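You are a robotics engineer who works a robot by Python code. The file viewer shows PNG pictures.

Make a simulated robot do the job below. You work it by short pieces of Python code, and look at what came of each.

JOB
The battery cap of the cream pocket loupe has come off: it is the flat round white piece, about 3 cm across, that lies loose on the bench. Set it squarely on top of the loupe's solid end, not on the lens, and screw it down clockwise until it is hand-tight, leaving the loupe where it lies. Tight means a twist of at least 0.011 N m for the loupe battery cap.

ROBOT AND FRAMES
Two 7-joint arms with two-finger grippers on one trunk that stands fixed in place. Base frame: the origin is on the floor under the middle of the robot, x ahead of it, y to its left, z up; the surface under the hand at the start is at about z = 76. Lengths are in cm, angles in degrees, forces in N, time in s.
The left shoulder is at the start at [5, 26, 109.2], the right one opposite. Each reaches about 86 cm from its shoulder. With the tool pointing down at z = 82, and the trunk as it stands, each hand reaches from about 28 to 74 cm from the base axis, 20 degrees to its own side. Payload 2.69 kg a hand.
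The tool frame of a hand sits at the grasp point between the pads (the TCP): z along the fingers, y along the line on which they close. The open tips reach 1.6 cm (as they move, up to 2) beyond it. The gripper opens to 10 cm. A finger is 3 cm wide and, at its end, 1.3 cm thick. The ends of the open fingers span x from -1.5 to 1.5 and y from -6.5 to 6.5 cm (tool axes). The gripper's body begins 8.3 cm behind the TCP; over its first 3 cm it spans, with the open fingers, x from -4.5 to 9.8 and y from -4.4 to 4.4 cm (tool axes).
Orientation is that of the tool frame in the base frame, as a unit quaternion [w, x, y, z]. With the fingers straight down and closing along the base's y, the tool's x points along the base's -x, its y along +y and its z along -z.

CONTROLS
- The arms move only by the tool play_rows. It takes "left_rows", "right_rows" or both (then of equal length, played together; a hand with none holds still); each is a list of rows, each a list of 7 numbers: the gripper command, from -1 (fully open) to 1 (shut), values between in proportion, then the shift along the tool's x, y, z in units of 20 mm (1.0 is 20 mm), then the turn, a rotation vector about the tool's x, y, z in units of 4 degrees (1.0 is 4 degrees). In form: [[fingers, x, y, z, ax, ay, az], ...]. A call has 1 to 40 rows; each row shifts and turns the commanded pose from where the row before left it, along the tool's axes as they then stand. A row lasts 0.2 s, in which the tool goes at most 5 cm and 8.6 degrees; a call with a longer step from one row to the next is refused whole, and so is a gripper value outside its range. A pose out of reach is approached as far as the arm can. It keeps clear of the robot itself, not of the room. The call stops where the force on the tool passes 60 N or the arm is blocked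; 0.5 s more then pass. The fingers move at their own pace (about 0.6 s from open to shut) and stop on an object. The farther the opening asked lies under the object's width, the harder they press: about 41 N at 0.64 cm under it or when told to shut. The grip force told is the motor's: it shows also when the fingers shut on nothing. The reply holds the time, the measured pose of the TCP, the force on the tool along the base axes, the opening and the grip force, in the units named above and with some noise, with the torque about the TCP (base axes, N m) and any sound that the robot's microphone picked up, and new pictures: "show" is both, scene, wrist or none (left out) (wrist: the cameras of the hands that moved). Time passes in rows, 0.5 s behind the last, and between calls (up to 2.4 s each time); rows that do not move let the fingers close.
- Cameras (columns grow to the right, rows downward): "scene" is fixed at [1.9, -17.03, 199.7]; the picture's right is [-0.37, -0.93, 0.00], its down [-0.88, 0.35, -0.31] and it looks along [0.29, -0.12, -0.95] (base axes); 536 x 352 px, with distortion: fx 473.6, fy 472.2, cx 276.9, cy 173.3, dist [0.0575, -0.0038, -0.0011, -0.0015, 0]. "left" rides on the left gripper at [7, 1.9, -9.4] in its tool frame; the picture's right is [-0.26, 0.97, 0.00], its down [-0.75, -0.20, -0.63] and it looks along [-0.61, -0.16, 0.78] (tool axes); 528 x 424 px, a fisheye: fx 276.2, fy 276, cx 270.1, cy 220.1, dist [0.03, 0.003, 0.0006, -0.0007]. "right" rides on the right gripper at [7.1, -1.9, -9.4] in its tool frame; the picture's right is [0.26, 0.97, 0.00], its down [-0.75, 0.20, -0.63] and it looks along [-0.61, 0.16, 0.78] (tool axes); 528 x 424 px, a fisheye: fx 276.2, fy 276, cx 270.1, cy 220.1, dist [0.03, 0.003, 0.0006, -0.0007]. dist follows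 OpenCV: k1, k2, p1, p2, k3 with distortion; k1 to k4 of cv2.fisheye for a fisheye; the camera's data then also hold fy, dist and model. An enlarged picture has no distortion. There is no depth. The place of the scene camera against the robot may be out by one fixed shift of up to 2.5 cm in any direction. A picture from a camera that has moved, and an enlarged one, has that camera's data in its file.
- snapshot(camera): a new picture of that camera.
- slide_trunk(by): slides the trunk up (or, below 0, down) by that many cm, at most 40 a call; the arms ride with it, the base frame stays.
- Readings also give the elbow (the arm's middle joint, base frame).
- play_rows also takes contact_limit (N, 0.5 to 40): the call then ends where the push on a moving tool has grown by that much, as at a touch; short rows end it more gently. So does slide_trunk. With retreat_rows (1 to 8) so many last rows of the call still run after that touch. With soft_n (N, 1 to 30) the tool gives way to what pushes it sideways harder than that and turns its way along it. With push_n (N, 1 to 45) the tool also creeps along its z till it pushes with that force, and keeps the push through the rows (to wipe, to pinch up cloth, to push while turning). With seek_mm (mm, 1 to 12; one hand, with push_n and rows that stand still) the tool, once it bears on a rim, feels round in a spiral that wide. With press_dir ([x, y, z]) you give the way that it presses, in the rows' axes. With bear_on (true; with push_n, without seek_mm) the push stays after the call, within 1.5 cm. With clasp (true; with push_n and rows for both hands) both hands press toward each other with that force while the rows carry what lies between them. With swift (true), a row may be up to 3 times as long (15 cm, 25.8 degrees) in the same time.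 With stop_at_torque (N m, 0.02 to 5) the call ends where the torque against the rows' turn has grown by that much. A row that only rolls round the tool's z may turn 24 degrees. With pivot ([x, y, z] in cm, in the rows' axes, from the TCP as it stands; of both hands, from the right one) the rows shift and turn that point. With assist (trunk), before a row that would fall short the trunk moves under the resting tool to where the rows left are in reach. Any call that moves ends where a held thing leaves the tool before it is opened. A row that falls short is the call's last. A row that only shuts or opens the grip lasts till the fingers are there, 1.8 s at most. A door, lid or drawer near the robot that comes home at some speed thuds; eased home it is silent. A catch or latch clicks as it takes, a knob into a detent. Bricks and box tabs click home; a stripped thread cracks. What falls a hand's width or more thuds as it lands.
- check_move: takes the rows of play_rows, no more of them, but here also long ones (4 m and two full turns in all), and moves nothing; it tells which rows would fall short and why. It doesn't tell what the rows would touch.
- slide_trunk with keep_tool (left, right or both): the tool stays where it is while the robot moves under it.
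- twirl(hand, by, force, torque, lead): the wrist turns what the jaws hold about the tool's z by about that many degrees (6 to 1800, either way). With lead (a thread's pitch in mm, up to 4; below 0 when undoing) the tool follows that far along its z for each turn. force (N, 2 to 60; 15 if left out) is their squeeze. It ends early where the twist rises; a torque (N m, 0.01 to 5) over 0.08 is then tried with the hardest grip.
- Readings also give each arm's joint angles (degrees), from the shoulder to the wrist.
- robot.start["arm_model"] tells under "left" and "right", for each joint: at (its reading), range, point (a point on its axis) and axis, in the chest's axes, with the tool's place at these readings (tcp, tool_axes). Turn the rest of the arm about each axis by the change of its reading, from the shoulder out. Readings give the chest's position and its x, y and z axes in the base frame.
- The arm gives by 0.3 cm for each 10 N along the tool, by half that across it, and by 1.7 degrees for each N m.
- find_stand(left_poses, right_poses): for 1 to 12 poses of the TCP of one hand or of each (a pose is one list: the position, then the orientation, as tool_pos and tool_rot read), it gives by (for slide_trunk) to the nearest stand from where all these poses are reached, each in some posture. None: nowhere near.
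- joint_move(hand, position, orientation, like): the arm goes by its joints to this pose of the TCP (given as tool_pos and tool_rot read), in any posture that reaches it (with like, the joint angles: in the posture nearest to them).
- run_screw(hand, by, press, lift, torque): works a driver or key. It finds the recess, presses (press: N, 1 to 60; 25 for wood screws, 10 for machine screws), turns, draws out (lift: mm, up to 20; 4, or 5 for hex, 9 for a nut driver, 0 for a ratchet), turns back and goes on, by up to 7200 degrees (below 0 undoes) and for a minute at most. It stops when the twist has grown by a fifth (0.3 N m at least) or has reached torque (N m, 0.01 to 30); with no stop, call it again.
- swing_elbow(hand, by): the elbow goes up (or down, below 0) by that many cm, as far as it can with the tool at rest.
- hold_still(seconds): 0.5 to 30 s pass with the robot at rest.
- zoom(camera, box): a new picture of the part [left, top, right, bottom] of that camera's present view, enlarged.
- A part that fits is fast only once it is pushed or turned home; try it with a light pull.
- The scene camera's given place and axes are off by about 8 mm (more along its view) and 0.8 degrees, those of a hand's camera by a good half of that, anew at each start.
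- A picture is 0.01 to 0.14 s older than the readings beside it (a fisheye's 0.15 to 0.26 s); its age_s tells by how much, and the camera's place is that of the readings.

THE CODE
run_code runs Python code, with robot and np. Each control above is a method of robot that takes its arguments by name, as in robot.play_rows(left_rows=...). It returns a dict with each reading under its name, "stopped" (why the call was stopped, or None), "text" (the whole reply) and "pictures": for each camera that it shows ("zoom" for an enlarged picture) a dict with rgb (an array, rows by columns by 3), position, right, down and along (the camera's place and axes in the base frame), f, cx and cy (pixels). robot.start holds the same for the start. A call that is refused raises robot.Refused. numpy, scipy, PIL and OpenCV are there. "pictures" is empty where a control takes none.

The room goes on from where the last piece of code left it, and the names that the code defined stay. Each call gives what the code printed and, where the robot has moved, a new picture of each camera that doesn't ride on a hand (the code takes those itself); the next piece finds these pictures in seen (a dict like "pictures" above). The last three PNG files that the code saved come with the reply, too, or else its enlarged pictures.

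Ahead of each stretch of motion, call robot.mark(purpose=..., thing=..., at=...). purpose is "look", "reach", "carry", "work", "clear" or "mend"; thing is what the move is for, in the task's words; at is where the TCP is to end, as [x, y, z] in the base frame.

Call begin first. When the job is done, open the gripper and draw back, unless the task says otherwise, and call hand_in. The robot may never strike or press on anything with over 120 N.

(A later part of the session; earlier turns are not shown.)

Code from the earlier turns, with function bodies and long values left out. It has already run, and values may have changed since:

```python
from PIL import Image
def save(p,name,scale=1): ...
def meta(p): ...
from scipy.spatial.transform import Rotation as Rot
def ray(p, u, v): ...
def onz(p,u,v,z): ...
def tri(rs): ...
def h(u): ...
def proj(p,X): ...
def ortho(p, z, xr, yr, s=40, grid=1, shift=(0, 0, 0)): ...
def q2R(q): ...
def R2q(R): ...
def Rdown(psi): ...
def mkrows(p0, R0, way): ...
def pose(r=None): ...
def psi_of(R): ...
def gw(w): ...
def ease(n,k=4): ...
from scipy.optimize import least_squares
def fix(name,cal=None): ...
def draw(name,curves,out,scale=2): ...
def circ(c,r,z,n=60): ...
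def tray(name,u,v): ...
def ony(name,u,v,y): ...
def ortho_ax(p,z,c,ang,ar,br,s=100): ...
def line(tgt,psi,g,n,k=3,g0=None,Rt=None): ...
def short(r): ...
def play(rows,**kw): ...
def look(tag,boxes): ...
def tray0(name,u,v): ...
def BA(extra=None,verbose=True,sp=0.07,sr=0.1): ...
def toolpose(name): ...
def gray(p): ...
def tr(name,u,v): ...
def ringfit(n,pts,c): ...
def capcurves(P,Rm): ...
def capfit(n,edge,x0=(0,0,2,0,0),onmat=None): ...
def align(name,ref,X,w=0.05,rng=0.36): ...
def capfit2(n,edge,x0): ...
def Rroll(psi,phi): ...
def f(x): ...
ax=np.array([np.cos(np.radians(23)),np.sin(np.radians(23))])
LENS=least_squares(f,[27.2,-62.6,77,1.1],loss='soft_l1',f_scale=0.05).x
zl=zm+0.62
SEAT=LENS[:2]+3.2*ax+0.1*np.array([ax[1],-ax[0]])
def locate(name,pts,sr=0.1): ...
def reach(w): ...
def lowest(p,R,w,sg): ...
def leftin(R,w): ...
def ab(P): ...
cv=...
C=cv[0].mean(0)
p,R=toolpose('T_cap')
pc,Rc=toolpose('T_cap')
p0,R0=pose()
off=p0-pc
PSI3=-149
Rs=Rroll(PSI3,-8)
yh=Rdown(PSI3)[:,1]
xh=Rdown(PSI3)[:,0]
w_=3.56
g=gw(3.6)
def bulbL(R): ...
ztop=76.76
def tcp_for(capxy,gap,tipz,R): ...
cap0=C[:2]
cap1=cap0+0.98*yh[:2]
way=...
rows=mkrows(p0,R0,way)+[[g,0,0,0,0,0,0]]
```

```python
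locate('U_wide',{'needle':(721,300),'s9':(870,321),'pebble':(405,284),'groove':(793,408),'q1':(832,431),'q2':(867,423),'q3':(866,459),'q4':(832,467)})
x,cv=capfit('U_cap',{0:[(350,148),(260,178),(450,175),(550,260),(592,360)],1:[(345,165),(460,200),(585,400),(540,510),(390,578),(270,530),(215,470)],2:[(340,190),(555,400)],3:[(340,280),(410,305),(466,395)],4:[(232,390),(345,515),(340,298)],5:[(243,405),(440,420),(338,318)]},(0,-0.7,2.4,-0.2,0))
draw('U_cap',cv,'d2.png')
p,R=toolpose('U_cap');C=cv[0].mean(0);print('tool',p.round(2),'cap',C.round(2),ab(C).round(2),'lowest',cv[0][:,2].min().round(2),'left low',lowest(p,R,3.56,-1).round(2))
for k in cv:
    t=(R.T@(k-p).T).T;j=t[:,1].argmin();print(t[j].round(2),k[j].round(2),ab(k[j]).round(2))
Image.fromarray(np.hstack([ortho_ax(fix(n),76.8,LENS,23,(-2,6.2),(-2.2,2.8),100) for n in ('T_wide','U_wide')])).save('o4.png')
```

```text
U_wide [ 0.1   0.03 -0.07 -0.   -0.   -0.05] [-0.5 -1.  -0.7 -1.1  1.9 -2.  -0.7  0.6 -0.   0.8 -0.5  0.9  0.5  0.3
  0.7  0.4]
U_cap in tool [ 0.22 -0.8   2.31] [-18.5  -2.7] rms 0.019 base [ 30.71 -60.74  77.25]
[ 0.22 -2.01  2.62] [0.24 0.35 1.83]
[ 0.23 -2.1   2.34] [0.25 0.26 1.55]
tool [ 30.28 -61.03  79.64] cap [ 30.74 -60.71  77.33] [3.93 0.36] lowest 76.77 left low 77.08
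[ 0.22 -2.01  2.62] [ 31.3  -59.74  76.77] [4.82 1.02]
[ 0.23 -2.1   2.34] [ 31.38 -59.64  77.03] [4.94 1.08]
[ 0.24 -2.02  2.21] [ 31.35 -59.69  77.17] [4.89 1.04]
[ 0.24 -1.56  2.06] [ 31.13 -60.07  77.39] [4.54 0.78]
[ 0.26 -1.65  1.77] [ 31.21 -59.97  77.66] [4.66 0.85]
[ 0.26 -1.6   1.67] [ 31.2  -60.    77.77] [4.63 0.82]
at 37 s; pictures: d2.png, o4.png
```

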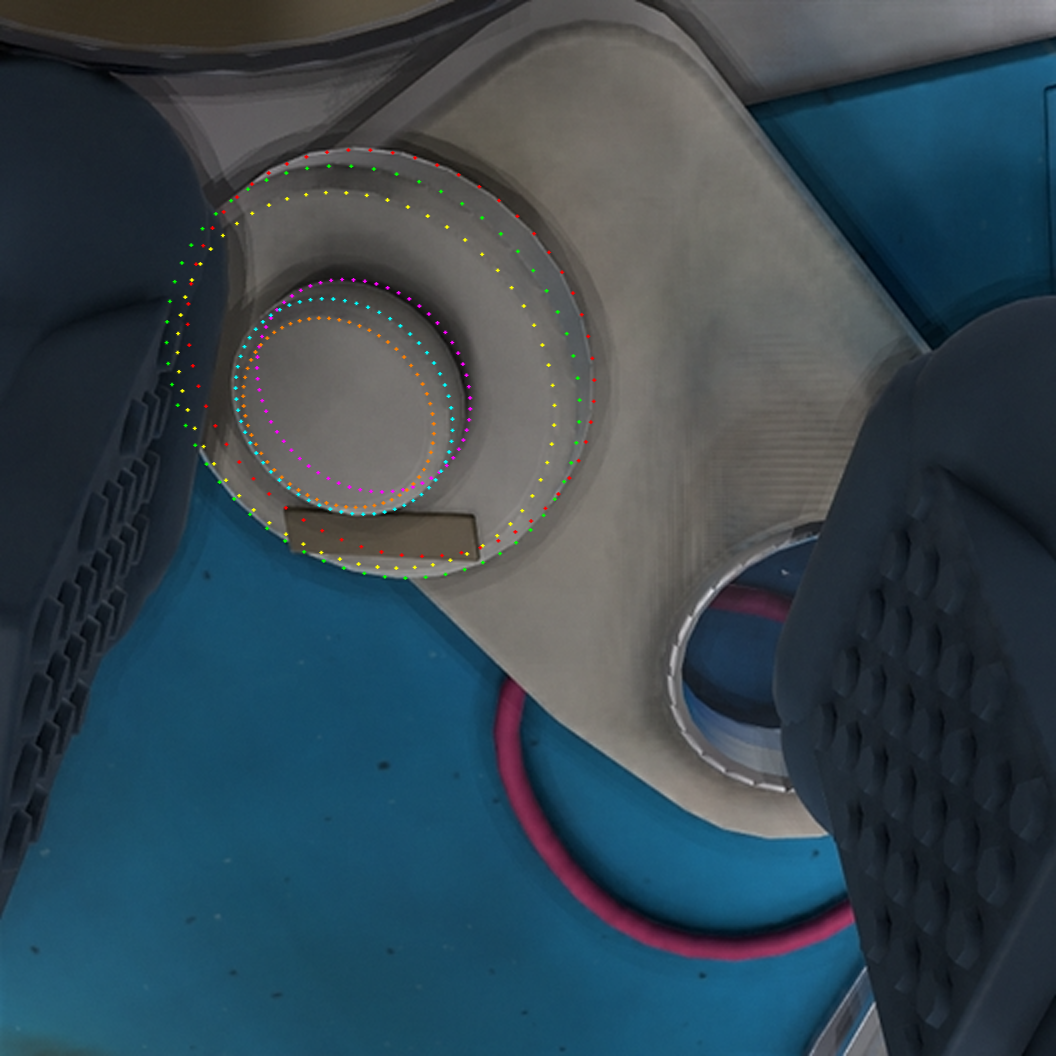

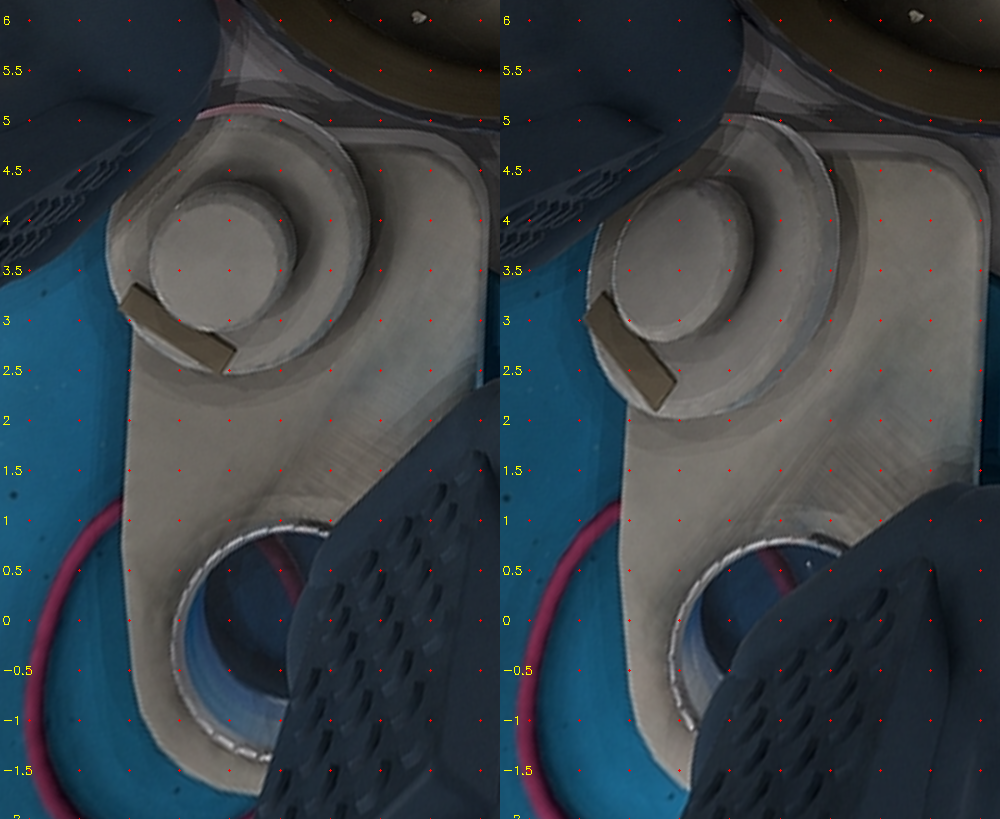

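```python
NRM=np.array([0.055,-0.012,1.0]);NRM/=np.linalg.norm(NRM)
kk=np.cross([0,0,1],NRM);RT=Rot.from_rotvec(kk/np.linalg.norm(kk)*np.arccos(NRM[2])).as_matrix()
def Rn(psi): return RT@Rdown(psi)
pc,Rc=toolpose('U_cap');p0,R0=pose();off=np.array([-0.05,-0.1,0.1])
capb=np.array([30.72,-60.72,76.88])
PSI4=-152;Rt=Rn(PSI4);W2=1.45
end=capb+NRM*(0.48+0.45+reach(W2))+off;print(p0,end)
w=Rot.from_matrix(R0.T@Rt).as_rotvec()
way=[(p0+[0,0,0.3],R0,gw(3.6))]
for t,zz,ww in [(0.15,0.55,3.2),(0.45,0.6,2.6),(0.8,0.45,2.0),(1,None,W2)]:
    q=p0+(end-p0)*t;q[2]=end[2] if zz is None else p0[2]+zz
    way.append((q,R0@Rot.from_rotvec(w*t).as_matrix(),gw(ww)))
for (q,R,g_),ww in zip(way,[3.6,3.4,2.9,2.3,1.7]):
    cl=q-off+R@np.array([0,-ww/2,reach(ww)-0.7]);print(q.round(2),lowest(q-off,R,ww,-1).round(2),lowest(q-off,R,ww,1).round(2),((cl-capb)@Rt[:,1]).round(2))
robot.mark(purpose='mend',thing='loupe battery cap',at=[float(v) for v in (end-0.45*NRM).round(1)])
r=play(mkrows(p0,R0,way)+[[gw(W2),0,0,0,0,0,0]]*2)
look('V',{'cap':[205,140,325,260],'wide':[170,80,370,280]})
```

```text
[ 30.08 -61.09  79.67] [ 30.83292018 -60.85554622  79.94218513]
[ 30.08 -61.09  79.97] 77.3 77.99 -1.04
[ 30.19 -61.05  80.22] 77.62 78.2 -1.05
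[ 30.42 -60.98  80.27] 77.82 78.18 -1.03
[ 30.68 -60.9   80.12] 77.82 77.97 -1.0
[ 30.83 -60.86  79.94] 77.76 77.8 -0.85
{'stopped': None, 'clock': 38.8, 'right_tool_pos': [30.81, -60.94, 79.86], 'right_tool_rot': [0.004, 0.969, -0.244, -0.028], 'right_force': [-0.6, -0.4, 0.7], 'right_mean force': [-0.46, -0.02, -0.01], 'right_ft_torque': [-0.02, -0.01, 0.01], 'right_gripper_width': 1.42, 'right_finger_force': 0.0, 'right_joint angles': [99.6, 100.7, -112.6, 99.3, 86.3, -80.6, -152.4], 'right_elbow': [0.93, -58.78, 107.43], "right joints allow a turn about the tool's z of": [320.0, -20.0]}
["right joints allow a turn about the tool's z of: [320.0, -20.0]"]
at 39 s; pictures: scene, V_cap.png, V_wide.png
```

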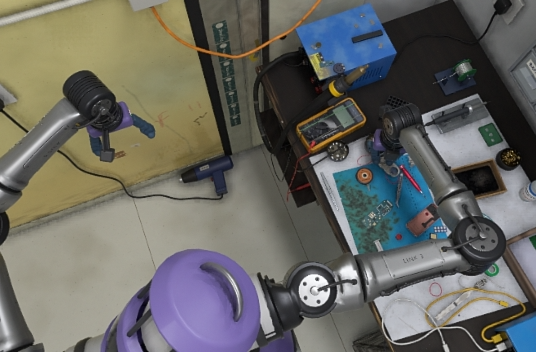

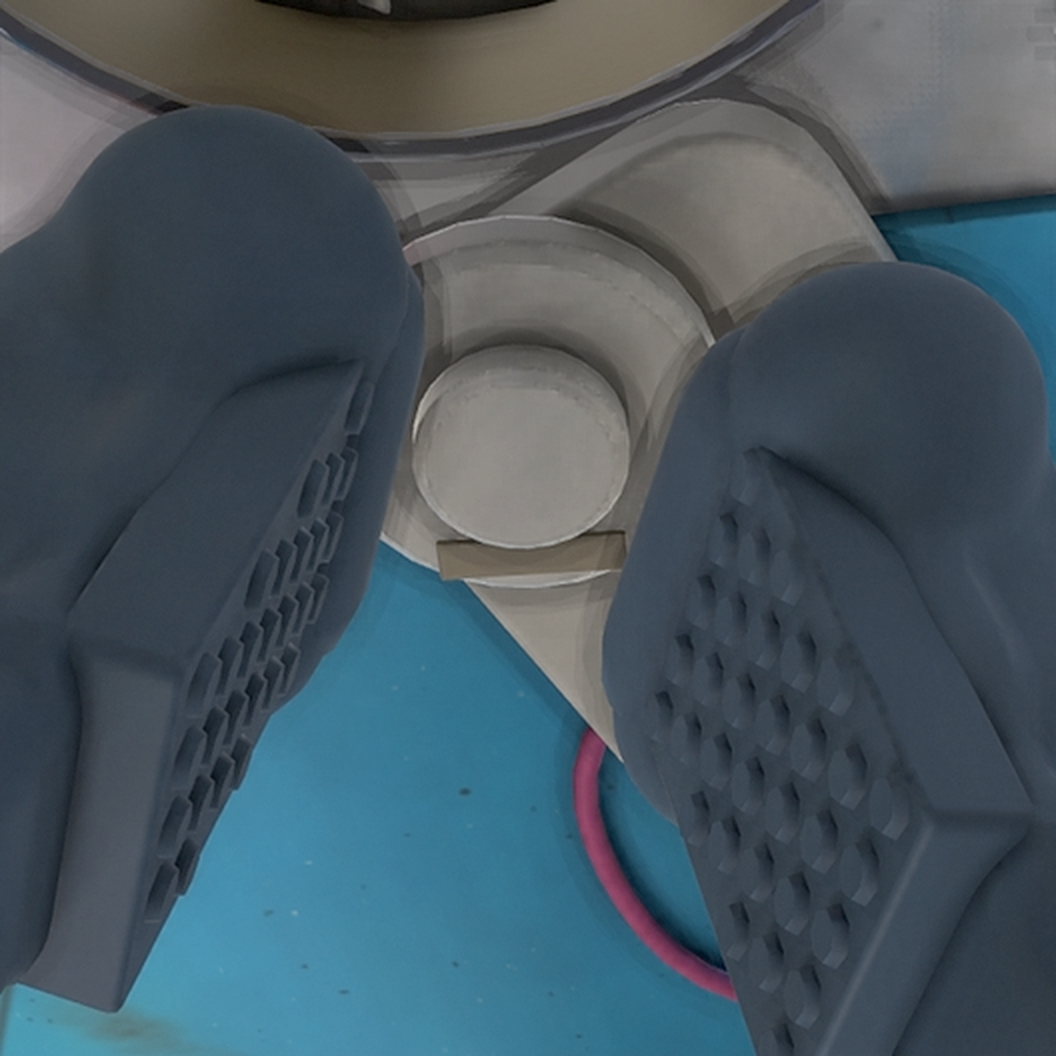

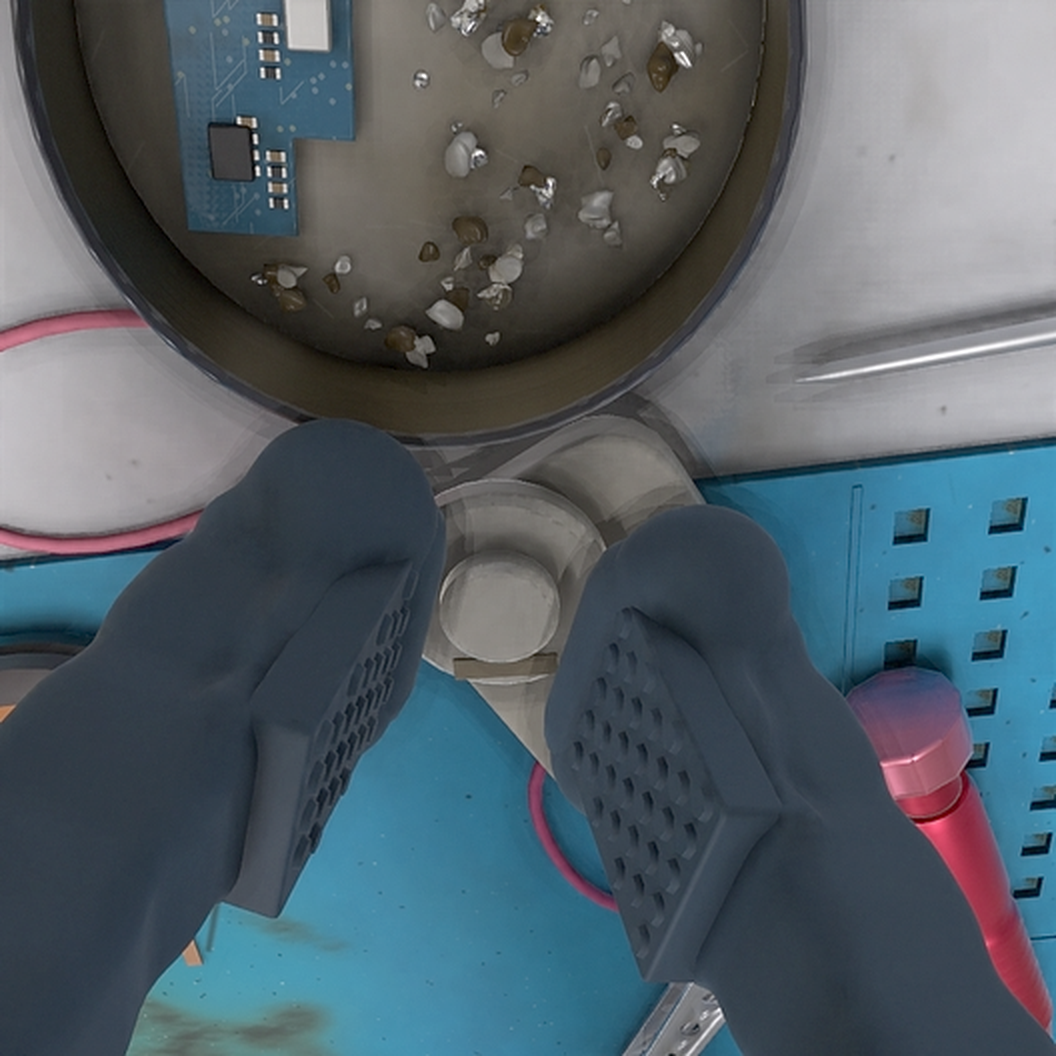

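```python
locate('V_wide',{'needle':(796,380),'s9':(943,409),'pebble':(492,339),'groove':(857,486),'q1':(895,511),'q2':(930,507),'q3':(925,541),'q4':(891,544)})
x,cv=capfit('V_cap',{0:[(510,215),(420,240),(620,238),(700,320)],1:[(510,243),(620,270),(520,588),(400,550)],2:[(510,266),(620,298)],3:[(520,344),(450,368),(595,372)],4:[(412,450),(629,450),(520,548),(520,370)],5:[(425,465),(615,465),(520,388)]},(0,0,3,0,0))
draw('V_cap',cv,'d2.png')
p,R=toolpose('V_cap');C=cv[0].mean(0);print('tool',p.round(2),'cap',C.round(2),ab(C).round(2))
for q in [(362,360),(762,447)]:
    o,d=tr('V_cap',*q);print((o+d*(1.0-o[0])/d[0]).round(2))
Image.fromarray(np.hstack([ortho_ax(fix(n),76.85,LENS,23,(-2,6.2),(-2.4,2.6),90) for n in ('z2','T_wide','V_wide')])).save('o4.png')
```

```text
V_wide [ 0.14 -0.02 -0.04 -0.02  0.   -0.02] [-1.3 -0.8 -0.9 -0.7  1.8 -2.  -0.3  0.4 -0.2  0.7 -0.4  0.6  1.2  0.1
  1.2  0.7]
V_cap in tool [-0.24  0.11  3.05] [-1.1  1.5] rms 0.014 base [ 30.62 -60.87  76.8 ]
[-0.25 -1.14  2.99] [-0.25  1.35  2.94]
[-0.25 -1.14  2.7 ] [-0.25  1.35  2.65]
tool [ 31.06 -60.91  79.83] cap [ 30.63 -60.87  76.89] [3.76 0.24]
[ 1.   -1.04  0.88]
[1.   1.1  0.92]
at 39 s; pictures: d2.png, o4.png
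```

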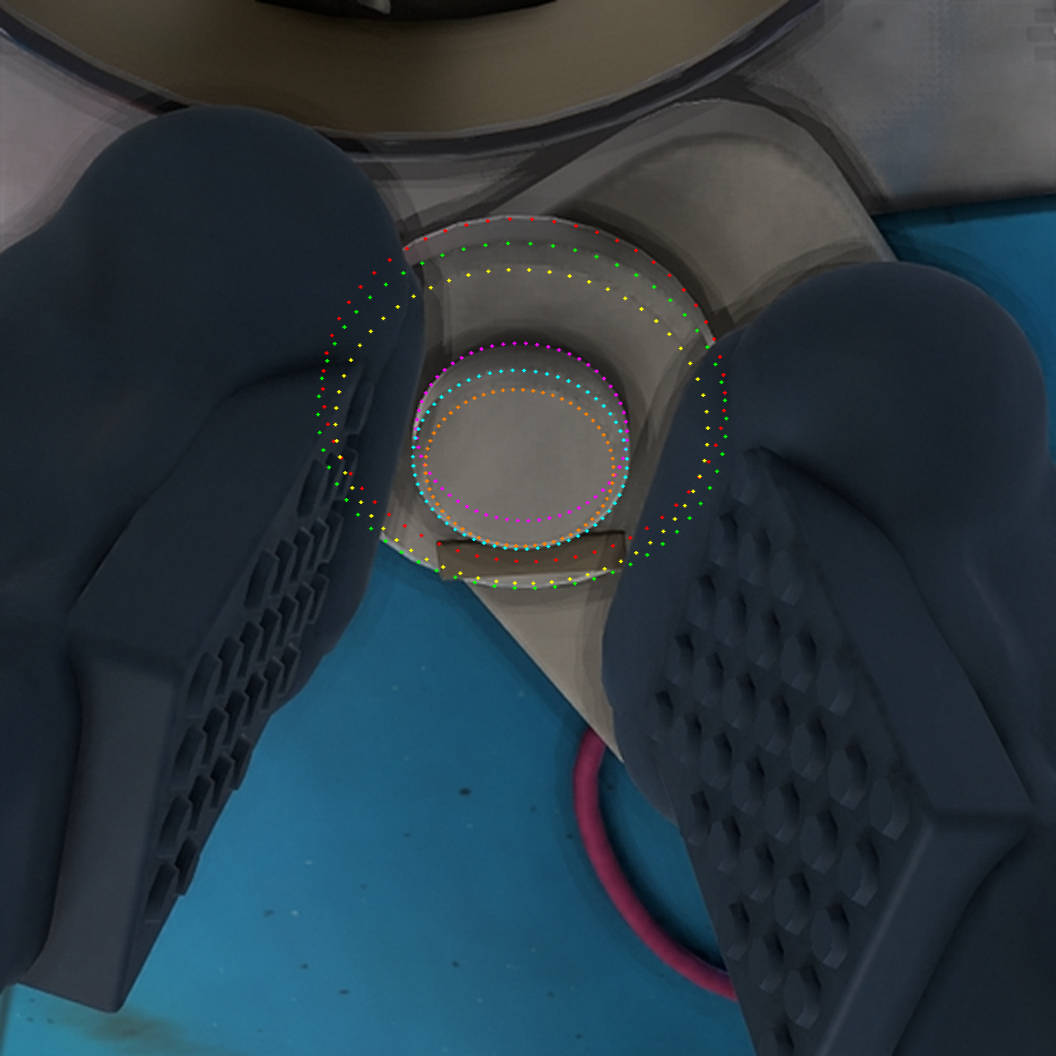

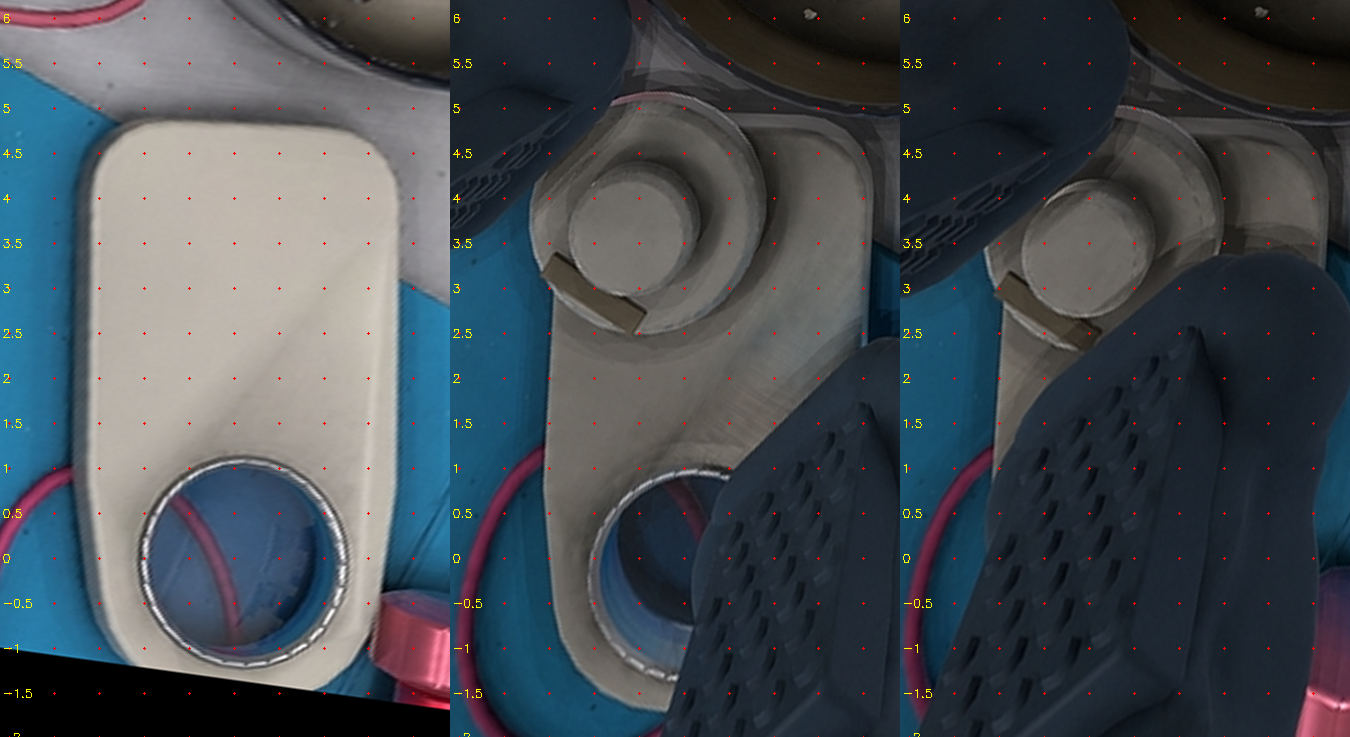

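```python
g=gw(W2)
rows=[[g,-0.06,0.025,0.04,0,0,0],[g,-0.04,0.015,0.07,0,0,0]]+[[g,0,0,0.05,0,0,0]]*9
r=play(rows,contact_limit=2.5)
look('W',{'cap':[205,140,325,260],'wide':[170,80,370,280]})
```

```text
{'stopped': "stopped in row 7 (right hand): the force on the tool changed by as much as was asked; the commanded pose now lies on the row's line, as far along as the tool got", 'clock': 40.6, 'right_tool_pos': [30.65, -60.97, 79.37], 'right_tool_rot': [0.005, 0.969, -0.244, -0.028], 'right_force': [0.2, 0.8, 1.3], 'right_ft_torque': [-0.03, -0.03, -0.05], 'right_gripper_width': 1.42, 'right_finger_force': 0.0, 'right_joint angles': [99.1, 100.9, -112.9, 99.5, 86.2, -79.8, -152.4], 'right_elbow': [0.52, -58.91, 107.56], "right joints allow a turn about the tool's z of": [320.0, -20.0]}
["right joints allow a turn about the tool's z of: [320.0, -20.0]", "stopped in row 7 (right hand): the force on the tool changed by as much as was asked; the commanded pose now lies on the row's line, as far along as the tool got"]
at 41 s; pictures: scene, W_cap.png, W_wide.png
```

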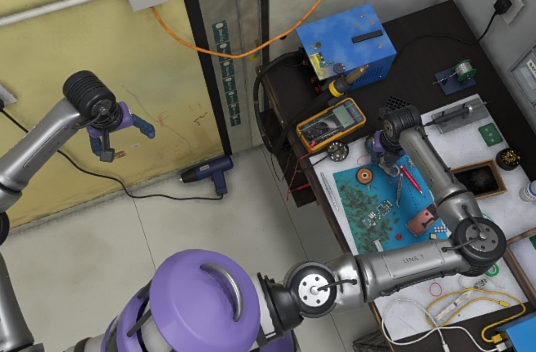

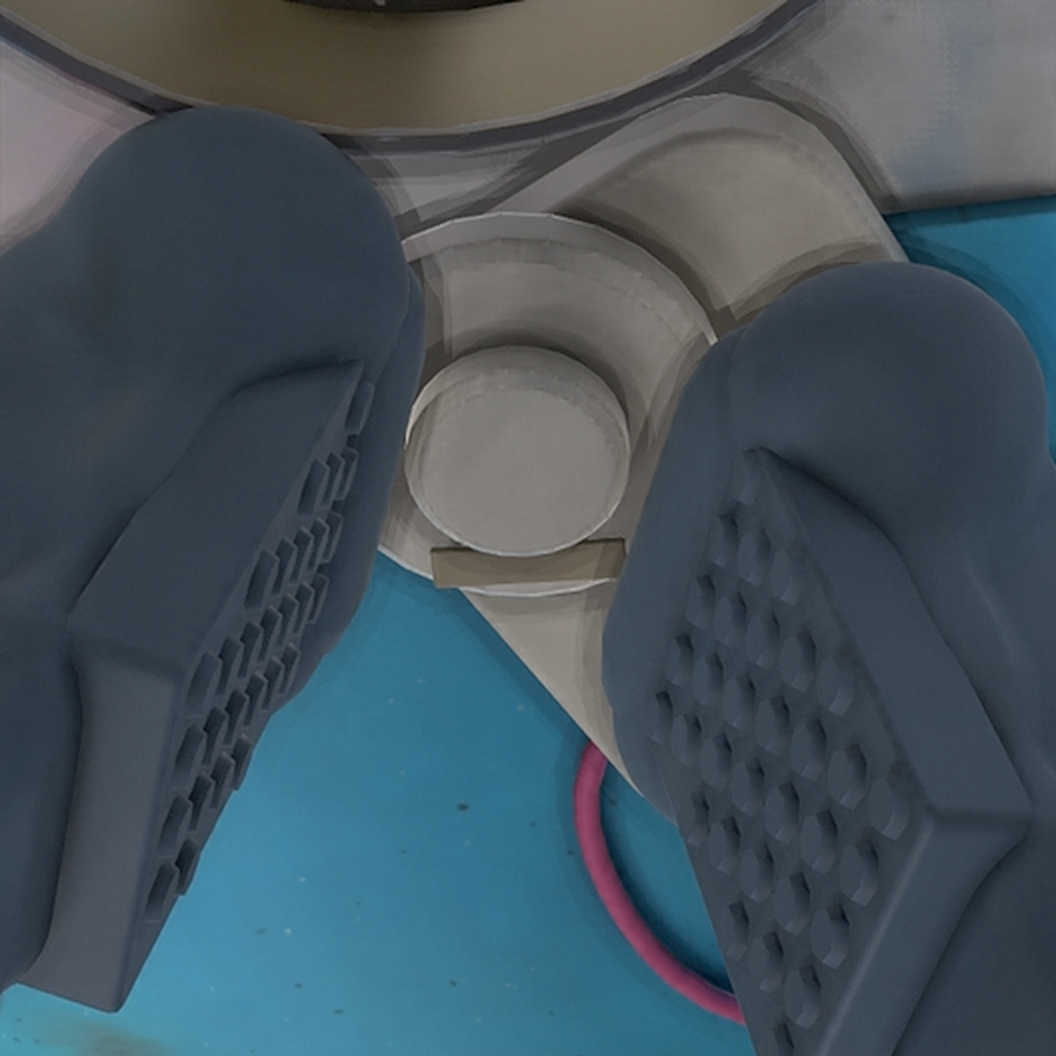

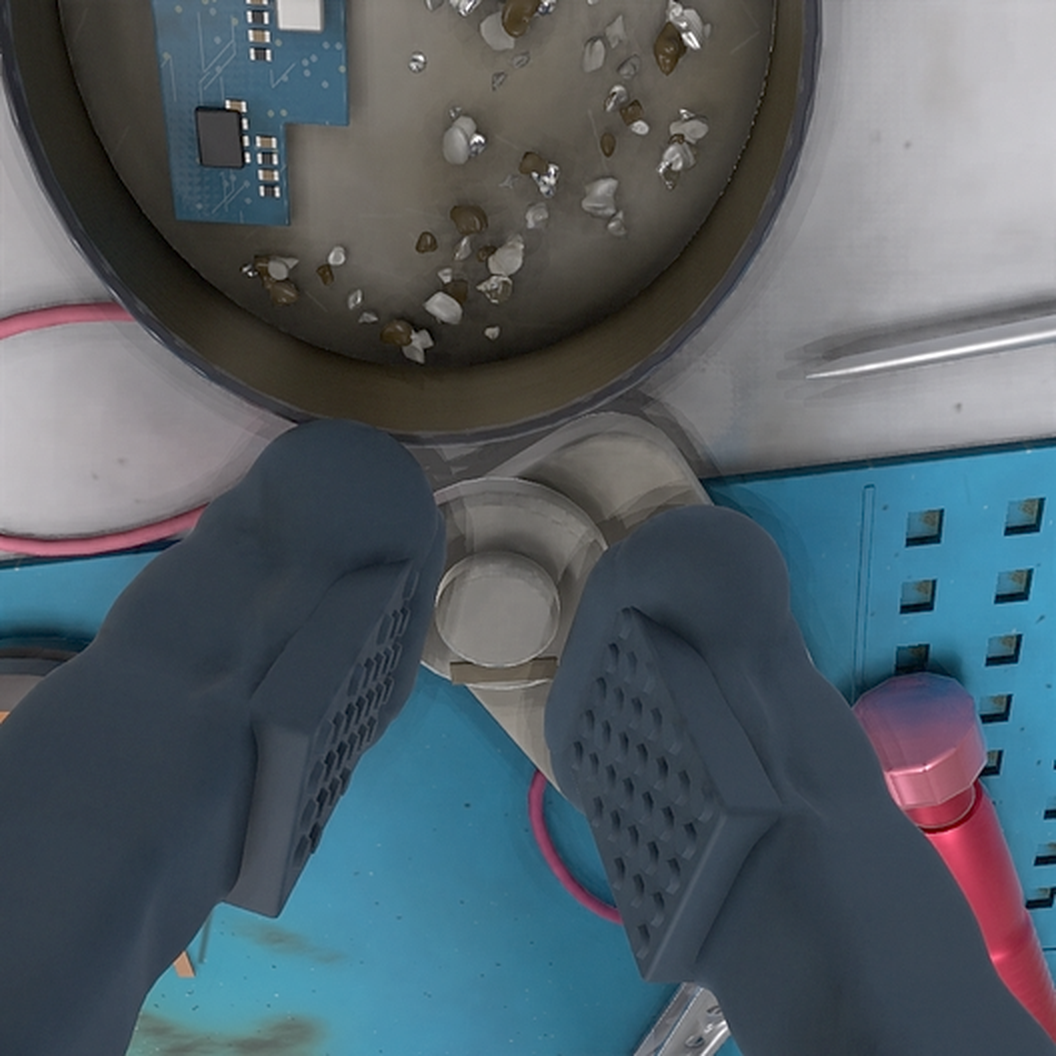

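```python
locate('W_wide',{'needle':(806,376),'s9':(959,407),'pebble':(492,333),'groove':(869,486),'q1':(909,511),'q2':(944,508),'q3':(940,542),'q4':(905,545)})
x,cv=capfit('W_cap',{0:[(510,212),(420,234),(620,234),(700,316)],1:[(510,239),(620,266),(520,596),(400,560)],2:[(510,263),(620,295)],3:[(520,345),(445,370),(595,372)],4:[(405,455),(630,455),(520,555),(520,373)]},(0,0,2.6,0,0))
p,R=toolpose('W_cap');C=cv[0].mean(0);print('tool',p.round(2),'cap',C.round(2),ab(C).round(2))
bx=np.array([-ax[1],ax[0]])
SEAT=LENS[:2]+3.1*ax-0.33*bx
d=np.r_[SEAT-C[:2],0];p0,R0=pose();dt=R0.T@d;dt[2]=0;print(d,dt)
robot.mark(purpose='carry',thing='loupe battery cap',at=[float(v) for v in (p0+d).round(1)])
fr=[0,0.15,0.25,0.25,0.22,0.13,0]
r=play([[g,dt[0]*a/2,dt[1]*a/2,0,0,0,0] for a in fr],push_n=2.0)
look('X',{'cap':[205,140,325,260],'wide':[170,80,370,280]})
```

```text
W_wide [ 0.14  0.02 -0.1  -0.01 -0.   -0.05] [-0.5 -0.9 -1.2 -1.   2.8 -2.1 -0.1  0.2 -0.6  1.  -0.3  0.4  0.7  0.3
  0.6  1. ]
W_cap in tool [-0.01  0.04  2.62] [-1.4  1.9] rms 0.015 base [ 30.67 -60.86  76.85]
[-0.01 -1.21  2.56] [-0.01  1.28  2.5 ]
[-0.02 -1.22  2.27] [-0.02  1.27  2.21]
tool [ 30.84 -60.85  79.46] cap [ 30.68 -60.86  76.94] [3.81 0.24]
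[-0.43456017 -0.80180975  0.        ] [-0.00245707  0.91174252  0.        ]
{'stopped': None, 'clock': 42.2, 'right_tool_pos': [30.04, -61.79, 79.47], 'right_tool_rot': [0.005, 0.969, -0.244, -0.028], 'right_force': [-0.1, 1.3, 2.1], 'right_ft_torque': [0.02, 0.01, 0.02], 'right_gripper_width': 1.42, 'right_finger_force': 0.0, 'right_joint angles': [98.8, 101.7, -112.4, 98.7, 86.3, -80.0, -153.9], 'right_elbow': [0.33, -58.57, 107.3], "right joints allow a turn about the tool's z of": [320.0, -10.0]}
["right joints allow a turn about the tool's z of: [320.0, -10.0]"]
at 42 s; pictures: scene, X_cap.png, X_wide.png
```

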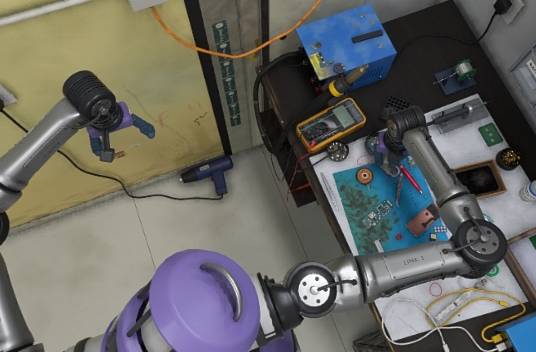

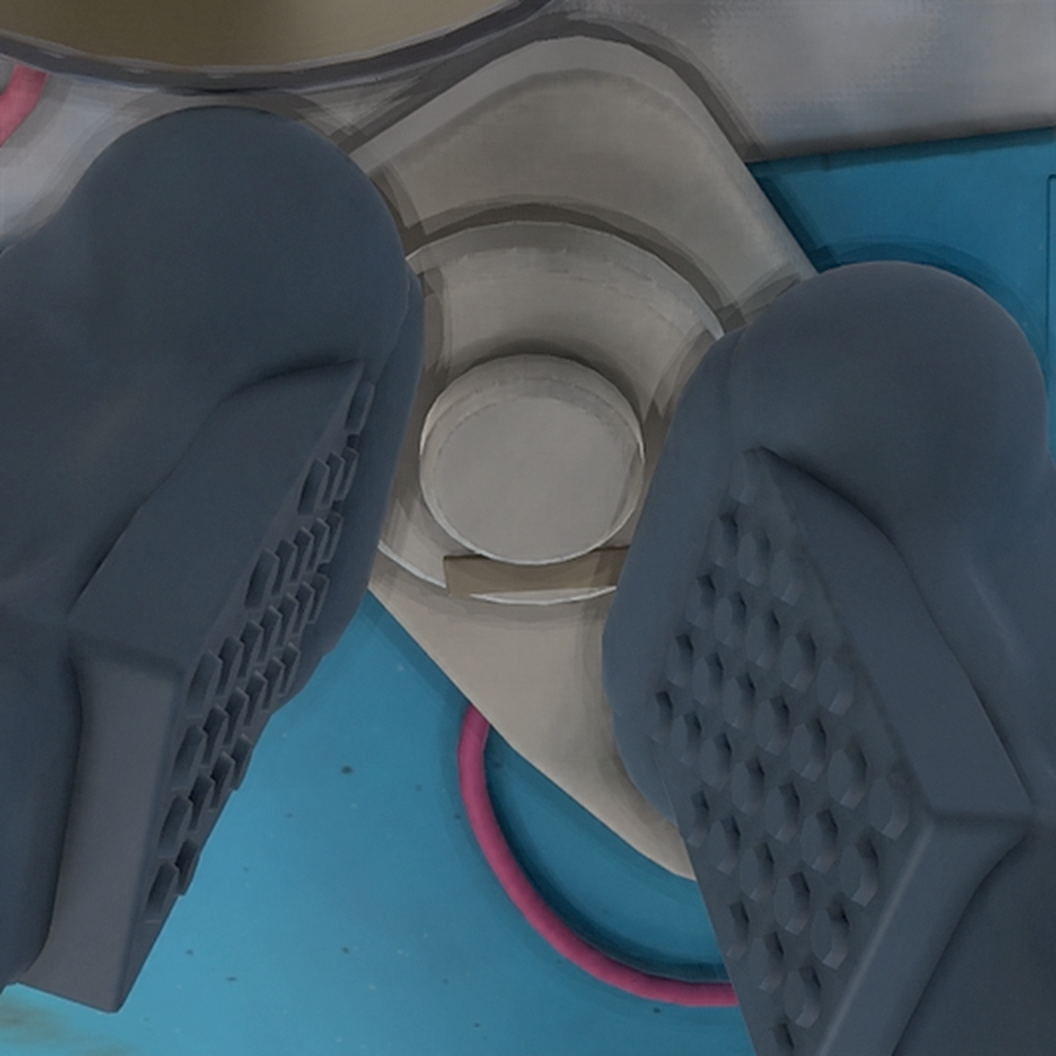

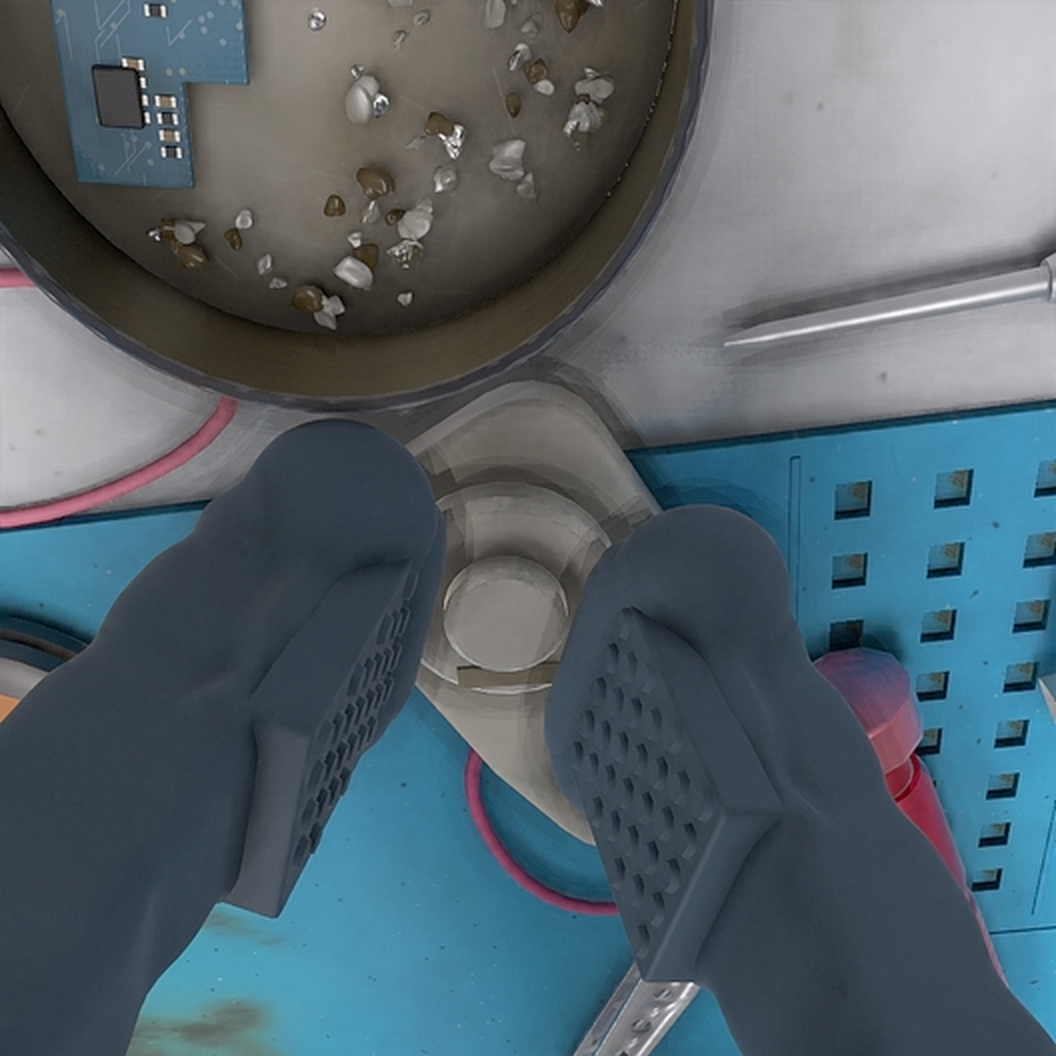

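```python
locate('X_wide',{'needle':(724,346),'s9':(883,377),'pebble':(405,299),'groove':(796,457),'q1':(836,483),'q2':(872,479),'q3':(870,515),'q4':(835,519)})
x,cv=capfit('X_cap',{0:[(525,221),(430,245),(630,243),(710,322)],1:[(525,250),(630,276),(530,604),(400,563)],2:[(525,272),(630,303)],3:[(530,354),(460,379),(608,383)],4:[(419,465),(644,465),(532,564),(532,382)]},(0,0,2.6,0,0))
p,R=toolpose('X_cap');C=cv[0].mean(0);print('tool',p.round(2),'cap',C.round(2),ab(C).round(2))
zz=C[2]-0.09
for nm,n,pts,dz in [('left','X_cap',[(372,592),(450,680),(515,746)],0.0),('right top','X_cap',[(700,130),(750,200),(795,270)],-0.1),('right bottom','X_cap',[(730,130),(770,200),(815,268)],-0.65),('end top','X_cap',[(390,175),(460,125),(520,85)],-0.15),('endbottom','X_cap',[(360,155),(450,95),(520,52)],-0.65)]:
    P=np.array([onz(fix(n),h(u),h(v),zz+dz) for u,v in pts]);print(nm,ab(P).round(2).tolist())
Image.fromarray(np.hstack([ortho_ax(fix(n),zz,LENS,23,(-2,6.2),(-2.4,2.6),110) for n in ('T_wide','X_wide')])).save('o4.png')
```

```text
X_wide [ 0.2  -0.09 -0.05 -0.03  0.   -0.04] [-0.2 -2.1 -0.7 -1.2  2.7 -1.7 -0.5  0.4 -0.2  1.1 -0.2  0.9  0.5  0.3
  0.3  0.6]
X_cap in tool [-0.05  0.11  2.62] [-0.3  1.6] rms 0.017 base [ 30.1  -61.65  76.92]
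[-0.05 -1.13  2.53] [-0.05  1.36  2.52]
[-0.06 -1.13  2.24] [-0.06  1.36  2.23]
tool [ 30.34 -61.58  79.52] cap [ 30.1  -61.65  77.01] [ 2.97 -0.26]
left [[2.41, 1.45], [1.51, 1.52], [0.77, 1.54]]
right top [[3.81, -2.07], [3.28, -2.05], [2.73, -2.0]]
right bottom [[3.44, -2.07], [2.91, -2.0], [2.36, -1.97]]
end top [[4.61, -0.49], [4.62, -1.0], [4.61, -1.41]]
endbottom [[4.61, -0.24], [4.59, -0.9], [4.57, -1.38]]
at 42 s; pictures: o4.png
```

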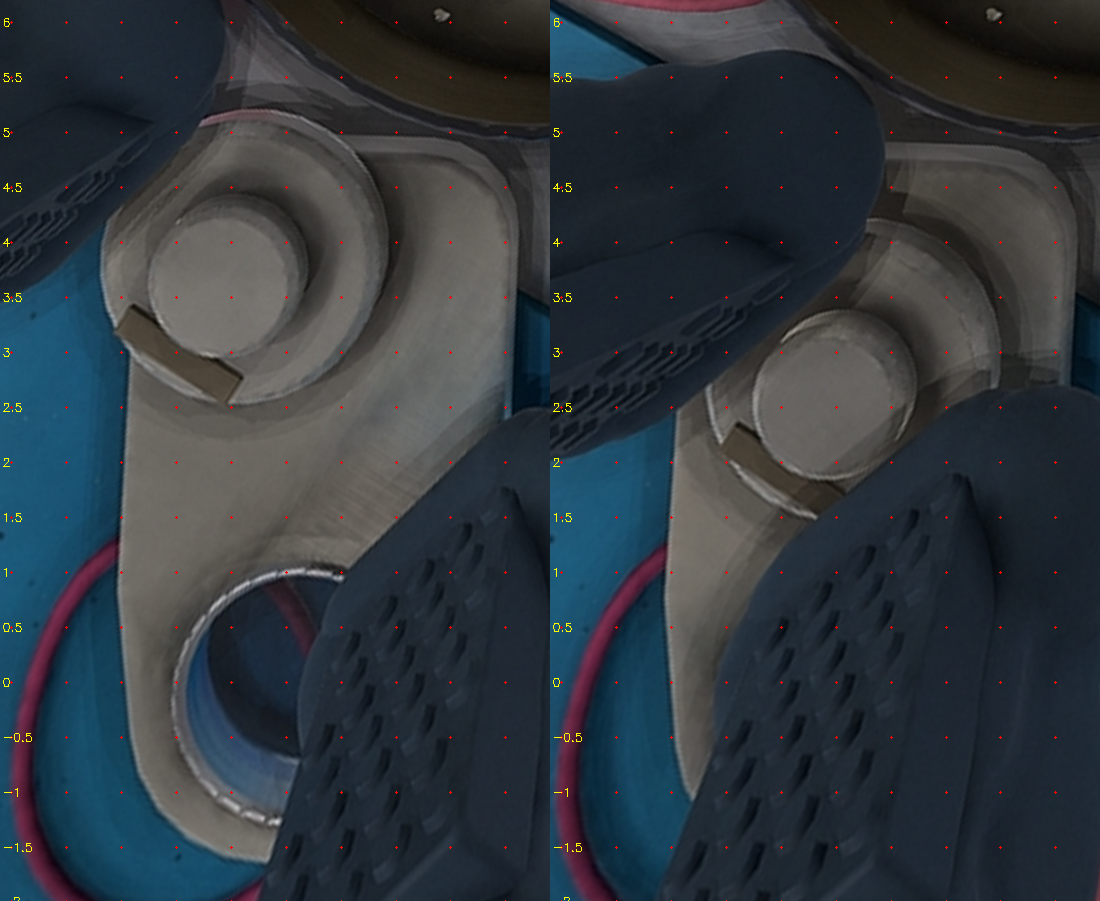

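```python
robot.mark(purpose='work',thing='loupe battery cap',at=[30.05,-61.8,79.4])
r=play([[g,0,0,0,0,0,0]]*2+[[g,0,0,0,0,0,a] for a in (1,2,2,2)],push_n=5.0,bear_on=True)
look('Y',{'cap':[205,140,325,260],'wide':[170,80,370,280]})
def view(tag,z=None):
    return ortho_ax(fix(tag+'_wide'),zz if z is None else z,LENS,23,(-2.5,6.5),(-3.5,3),80)
Image.fromarray(np.hstack([view('X'),view('Y')])).save('o4.png')
```

```text
{'stopped': None, 'clock': 43.9, 'right_tool_pos': [30.14, -61.63, 79.45], 'right_tool_rot': [0.008, 0.883, -0.468, -0.029], 'right_force': [-0.8, -0.4, 5.6], 'right_still pressing with': 5, 'right_ft_torque': [-0.02, 0.06, -0.02], 'right_gripper_width': 1.42, 'right_finger_force': 0.2, 'right_joint angles': [96.9, 101.4, -111.0, 98.3, 87.1, -79.5, -126.7], 'right_elbow': [0.12, -58.93, 107.81], "right joints allow a turn about the tool's z of": [290.0, -40.0]}
["right joints allow a turn about the tool's z of: [290.0, -40.0]"]
at 44 s; pictures: scene, Y_cap.png, Y_wide.png, o4.png
```

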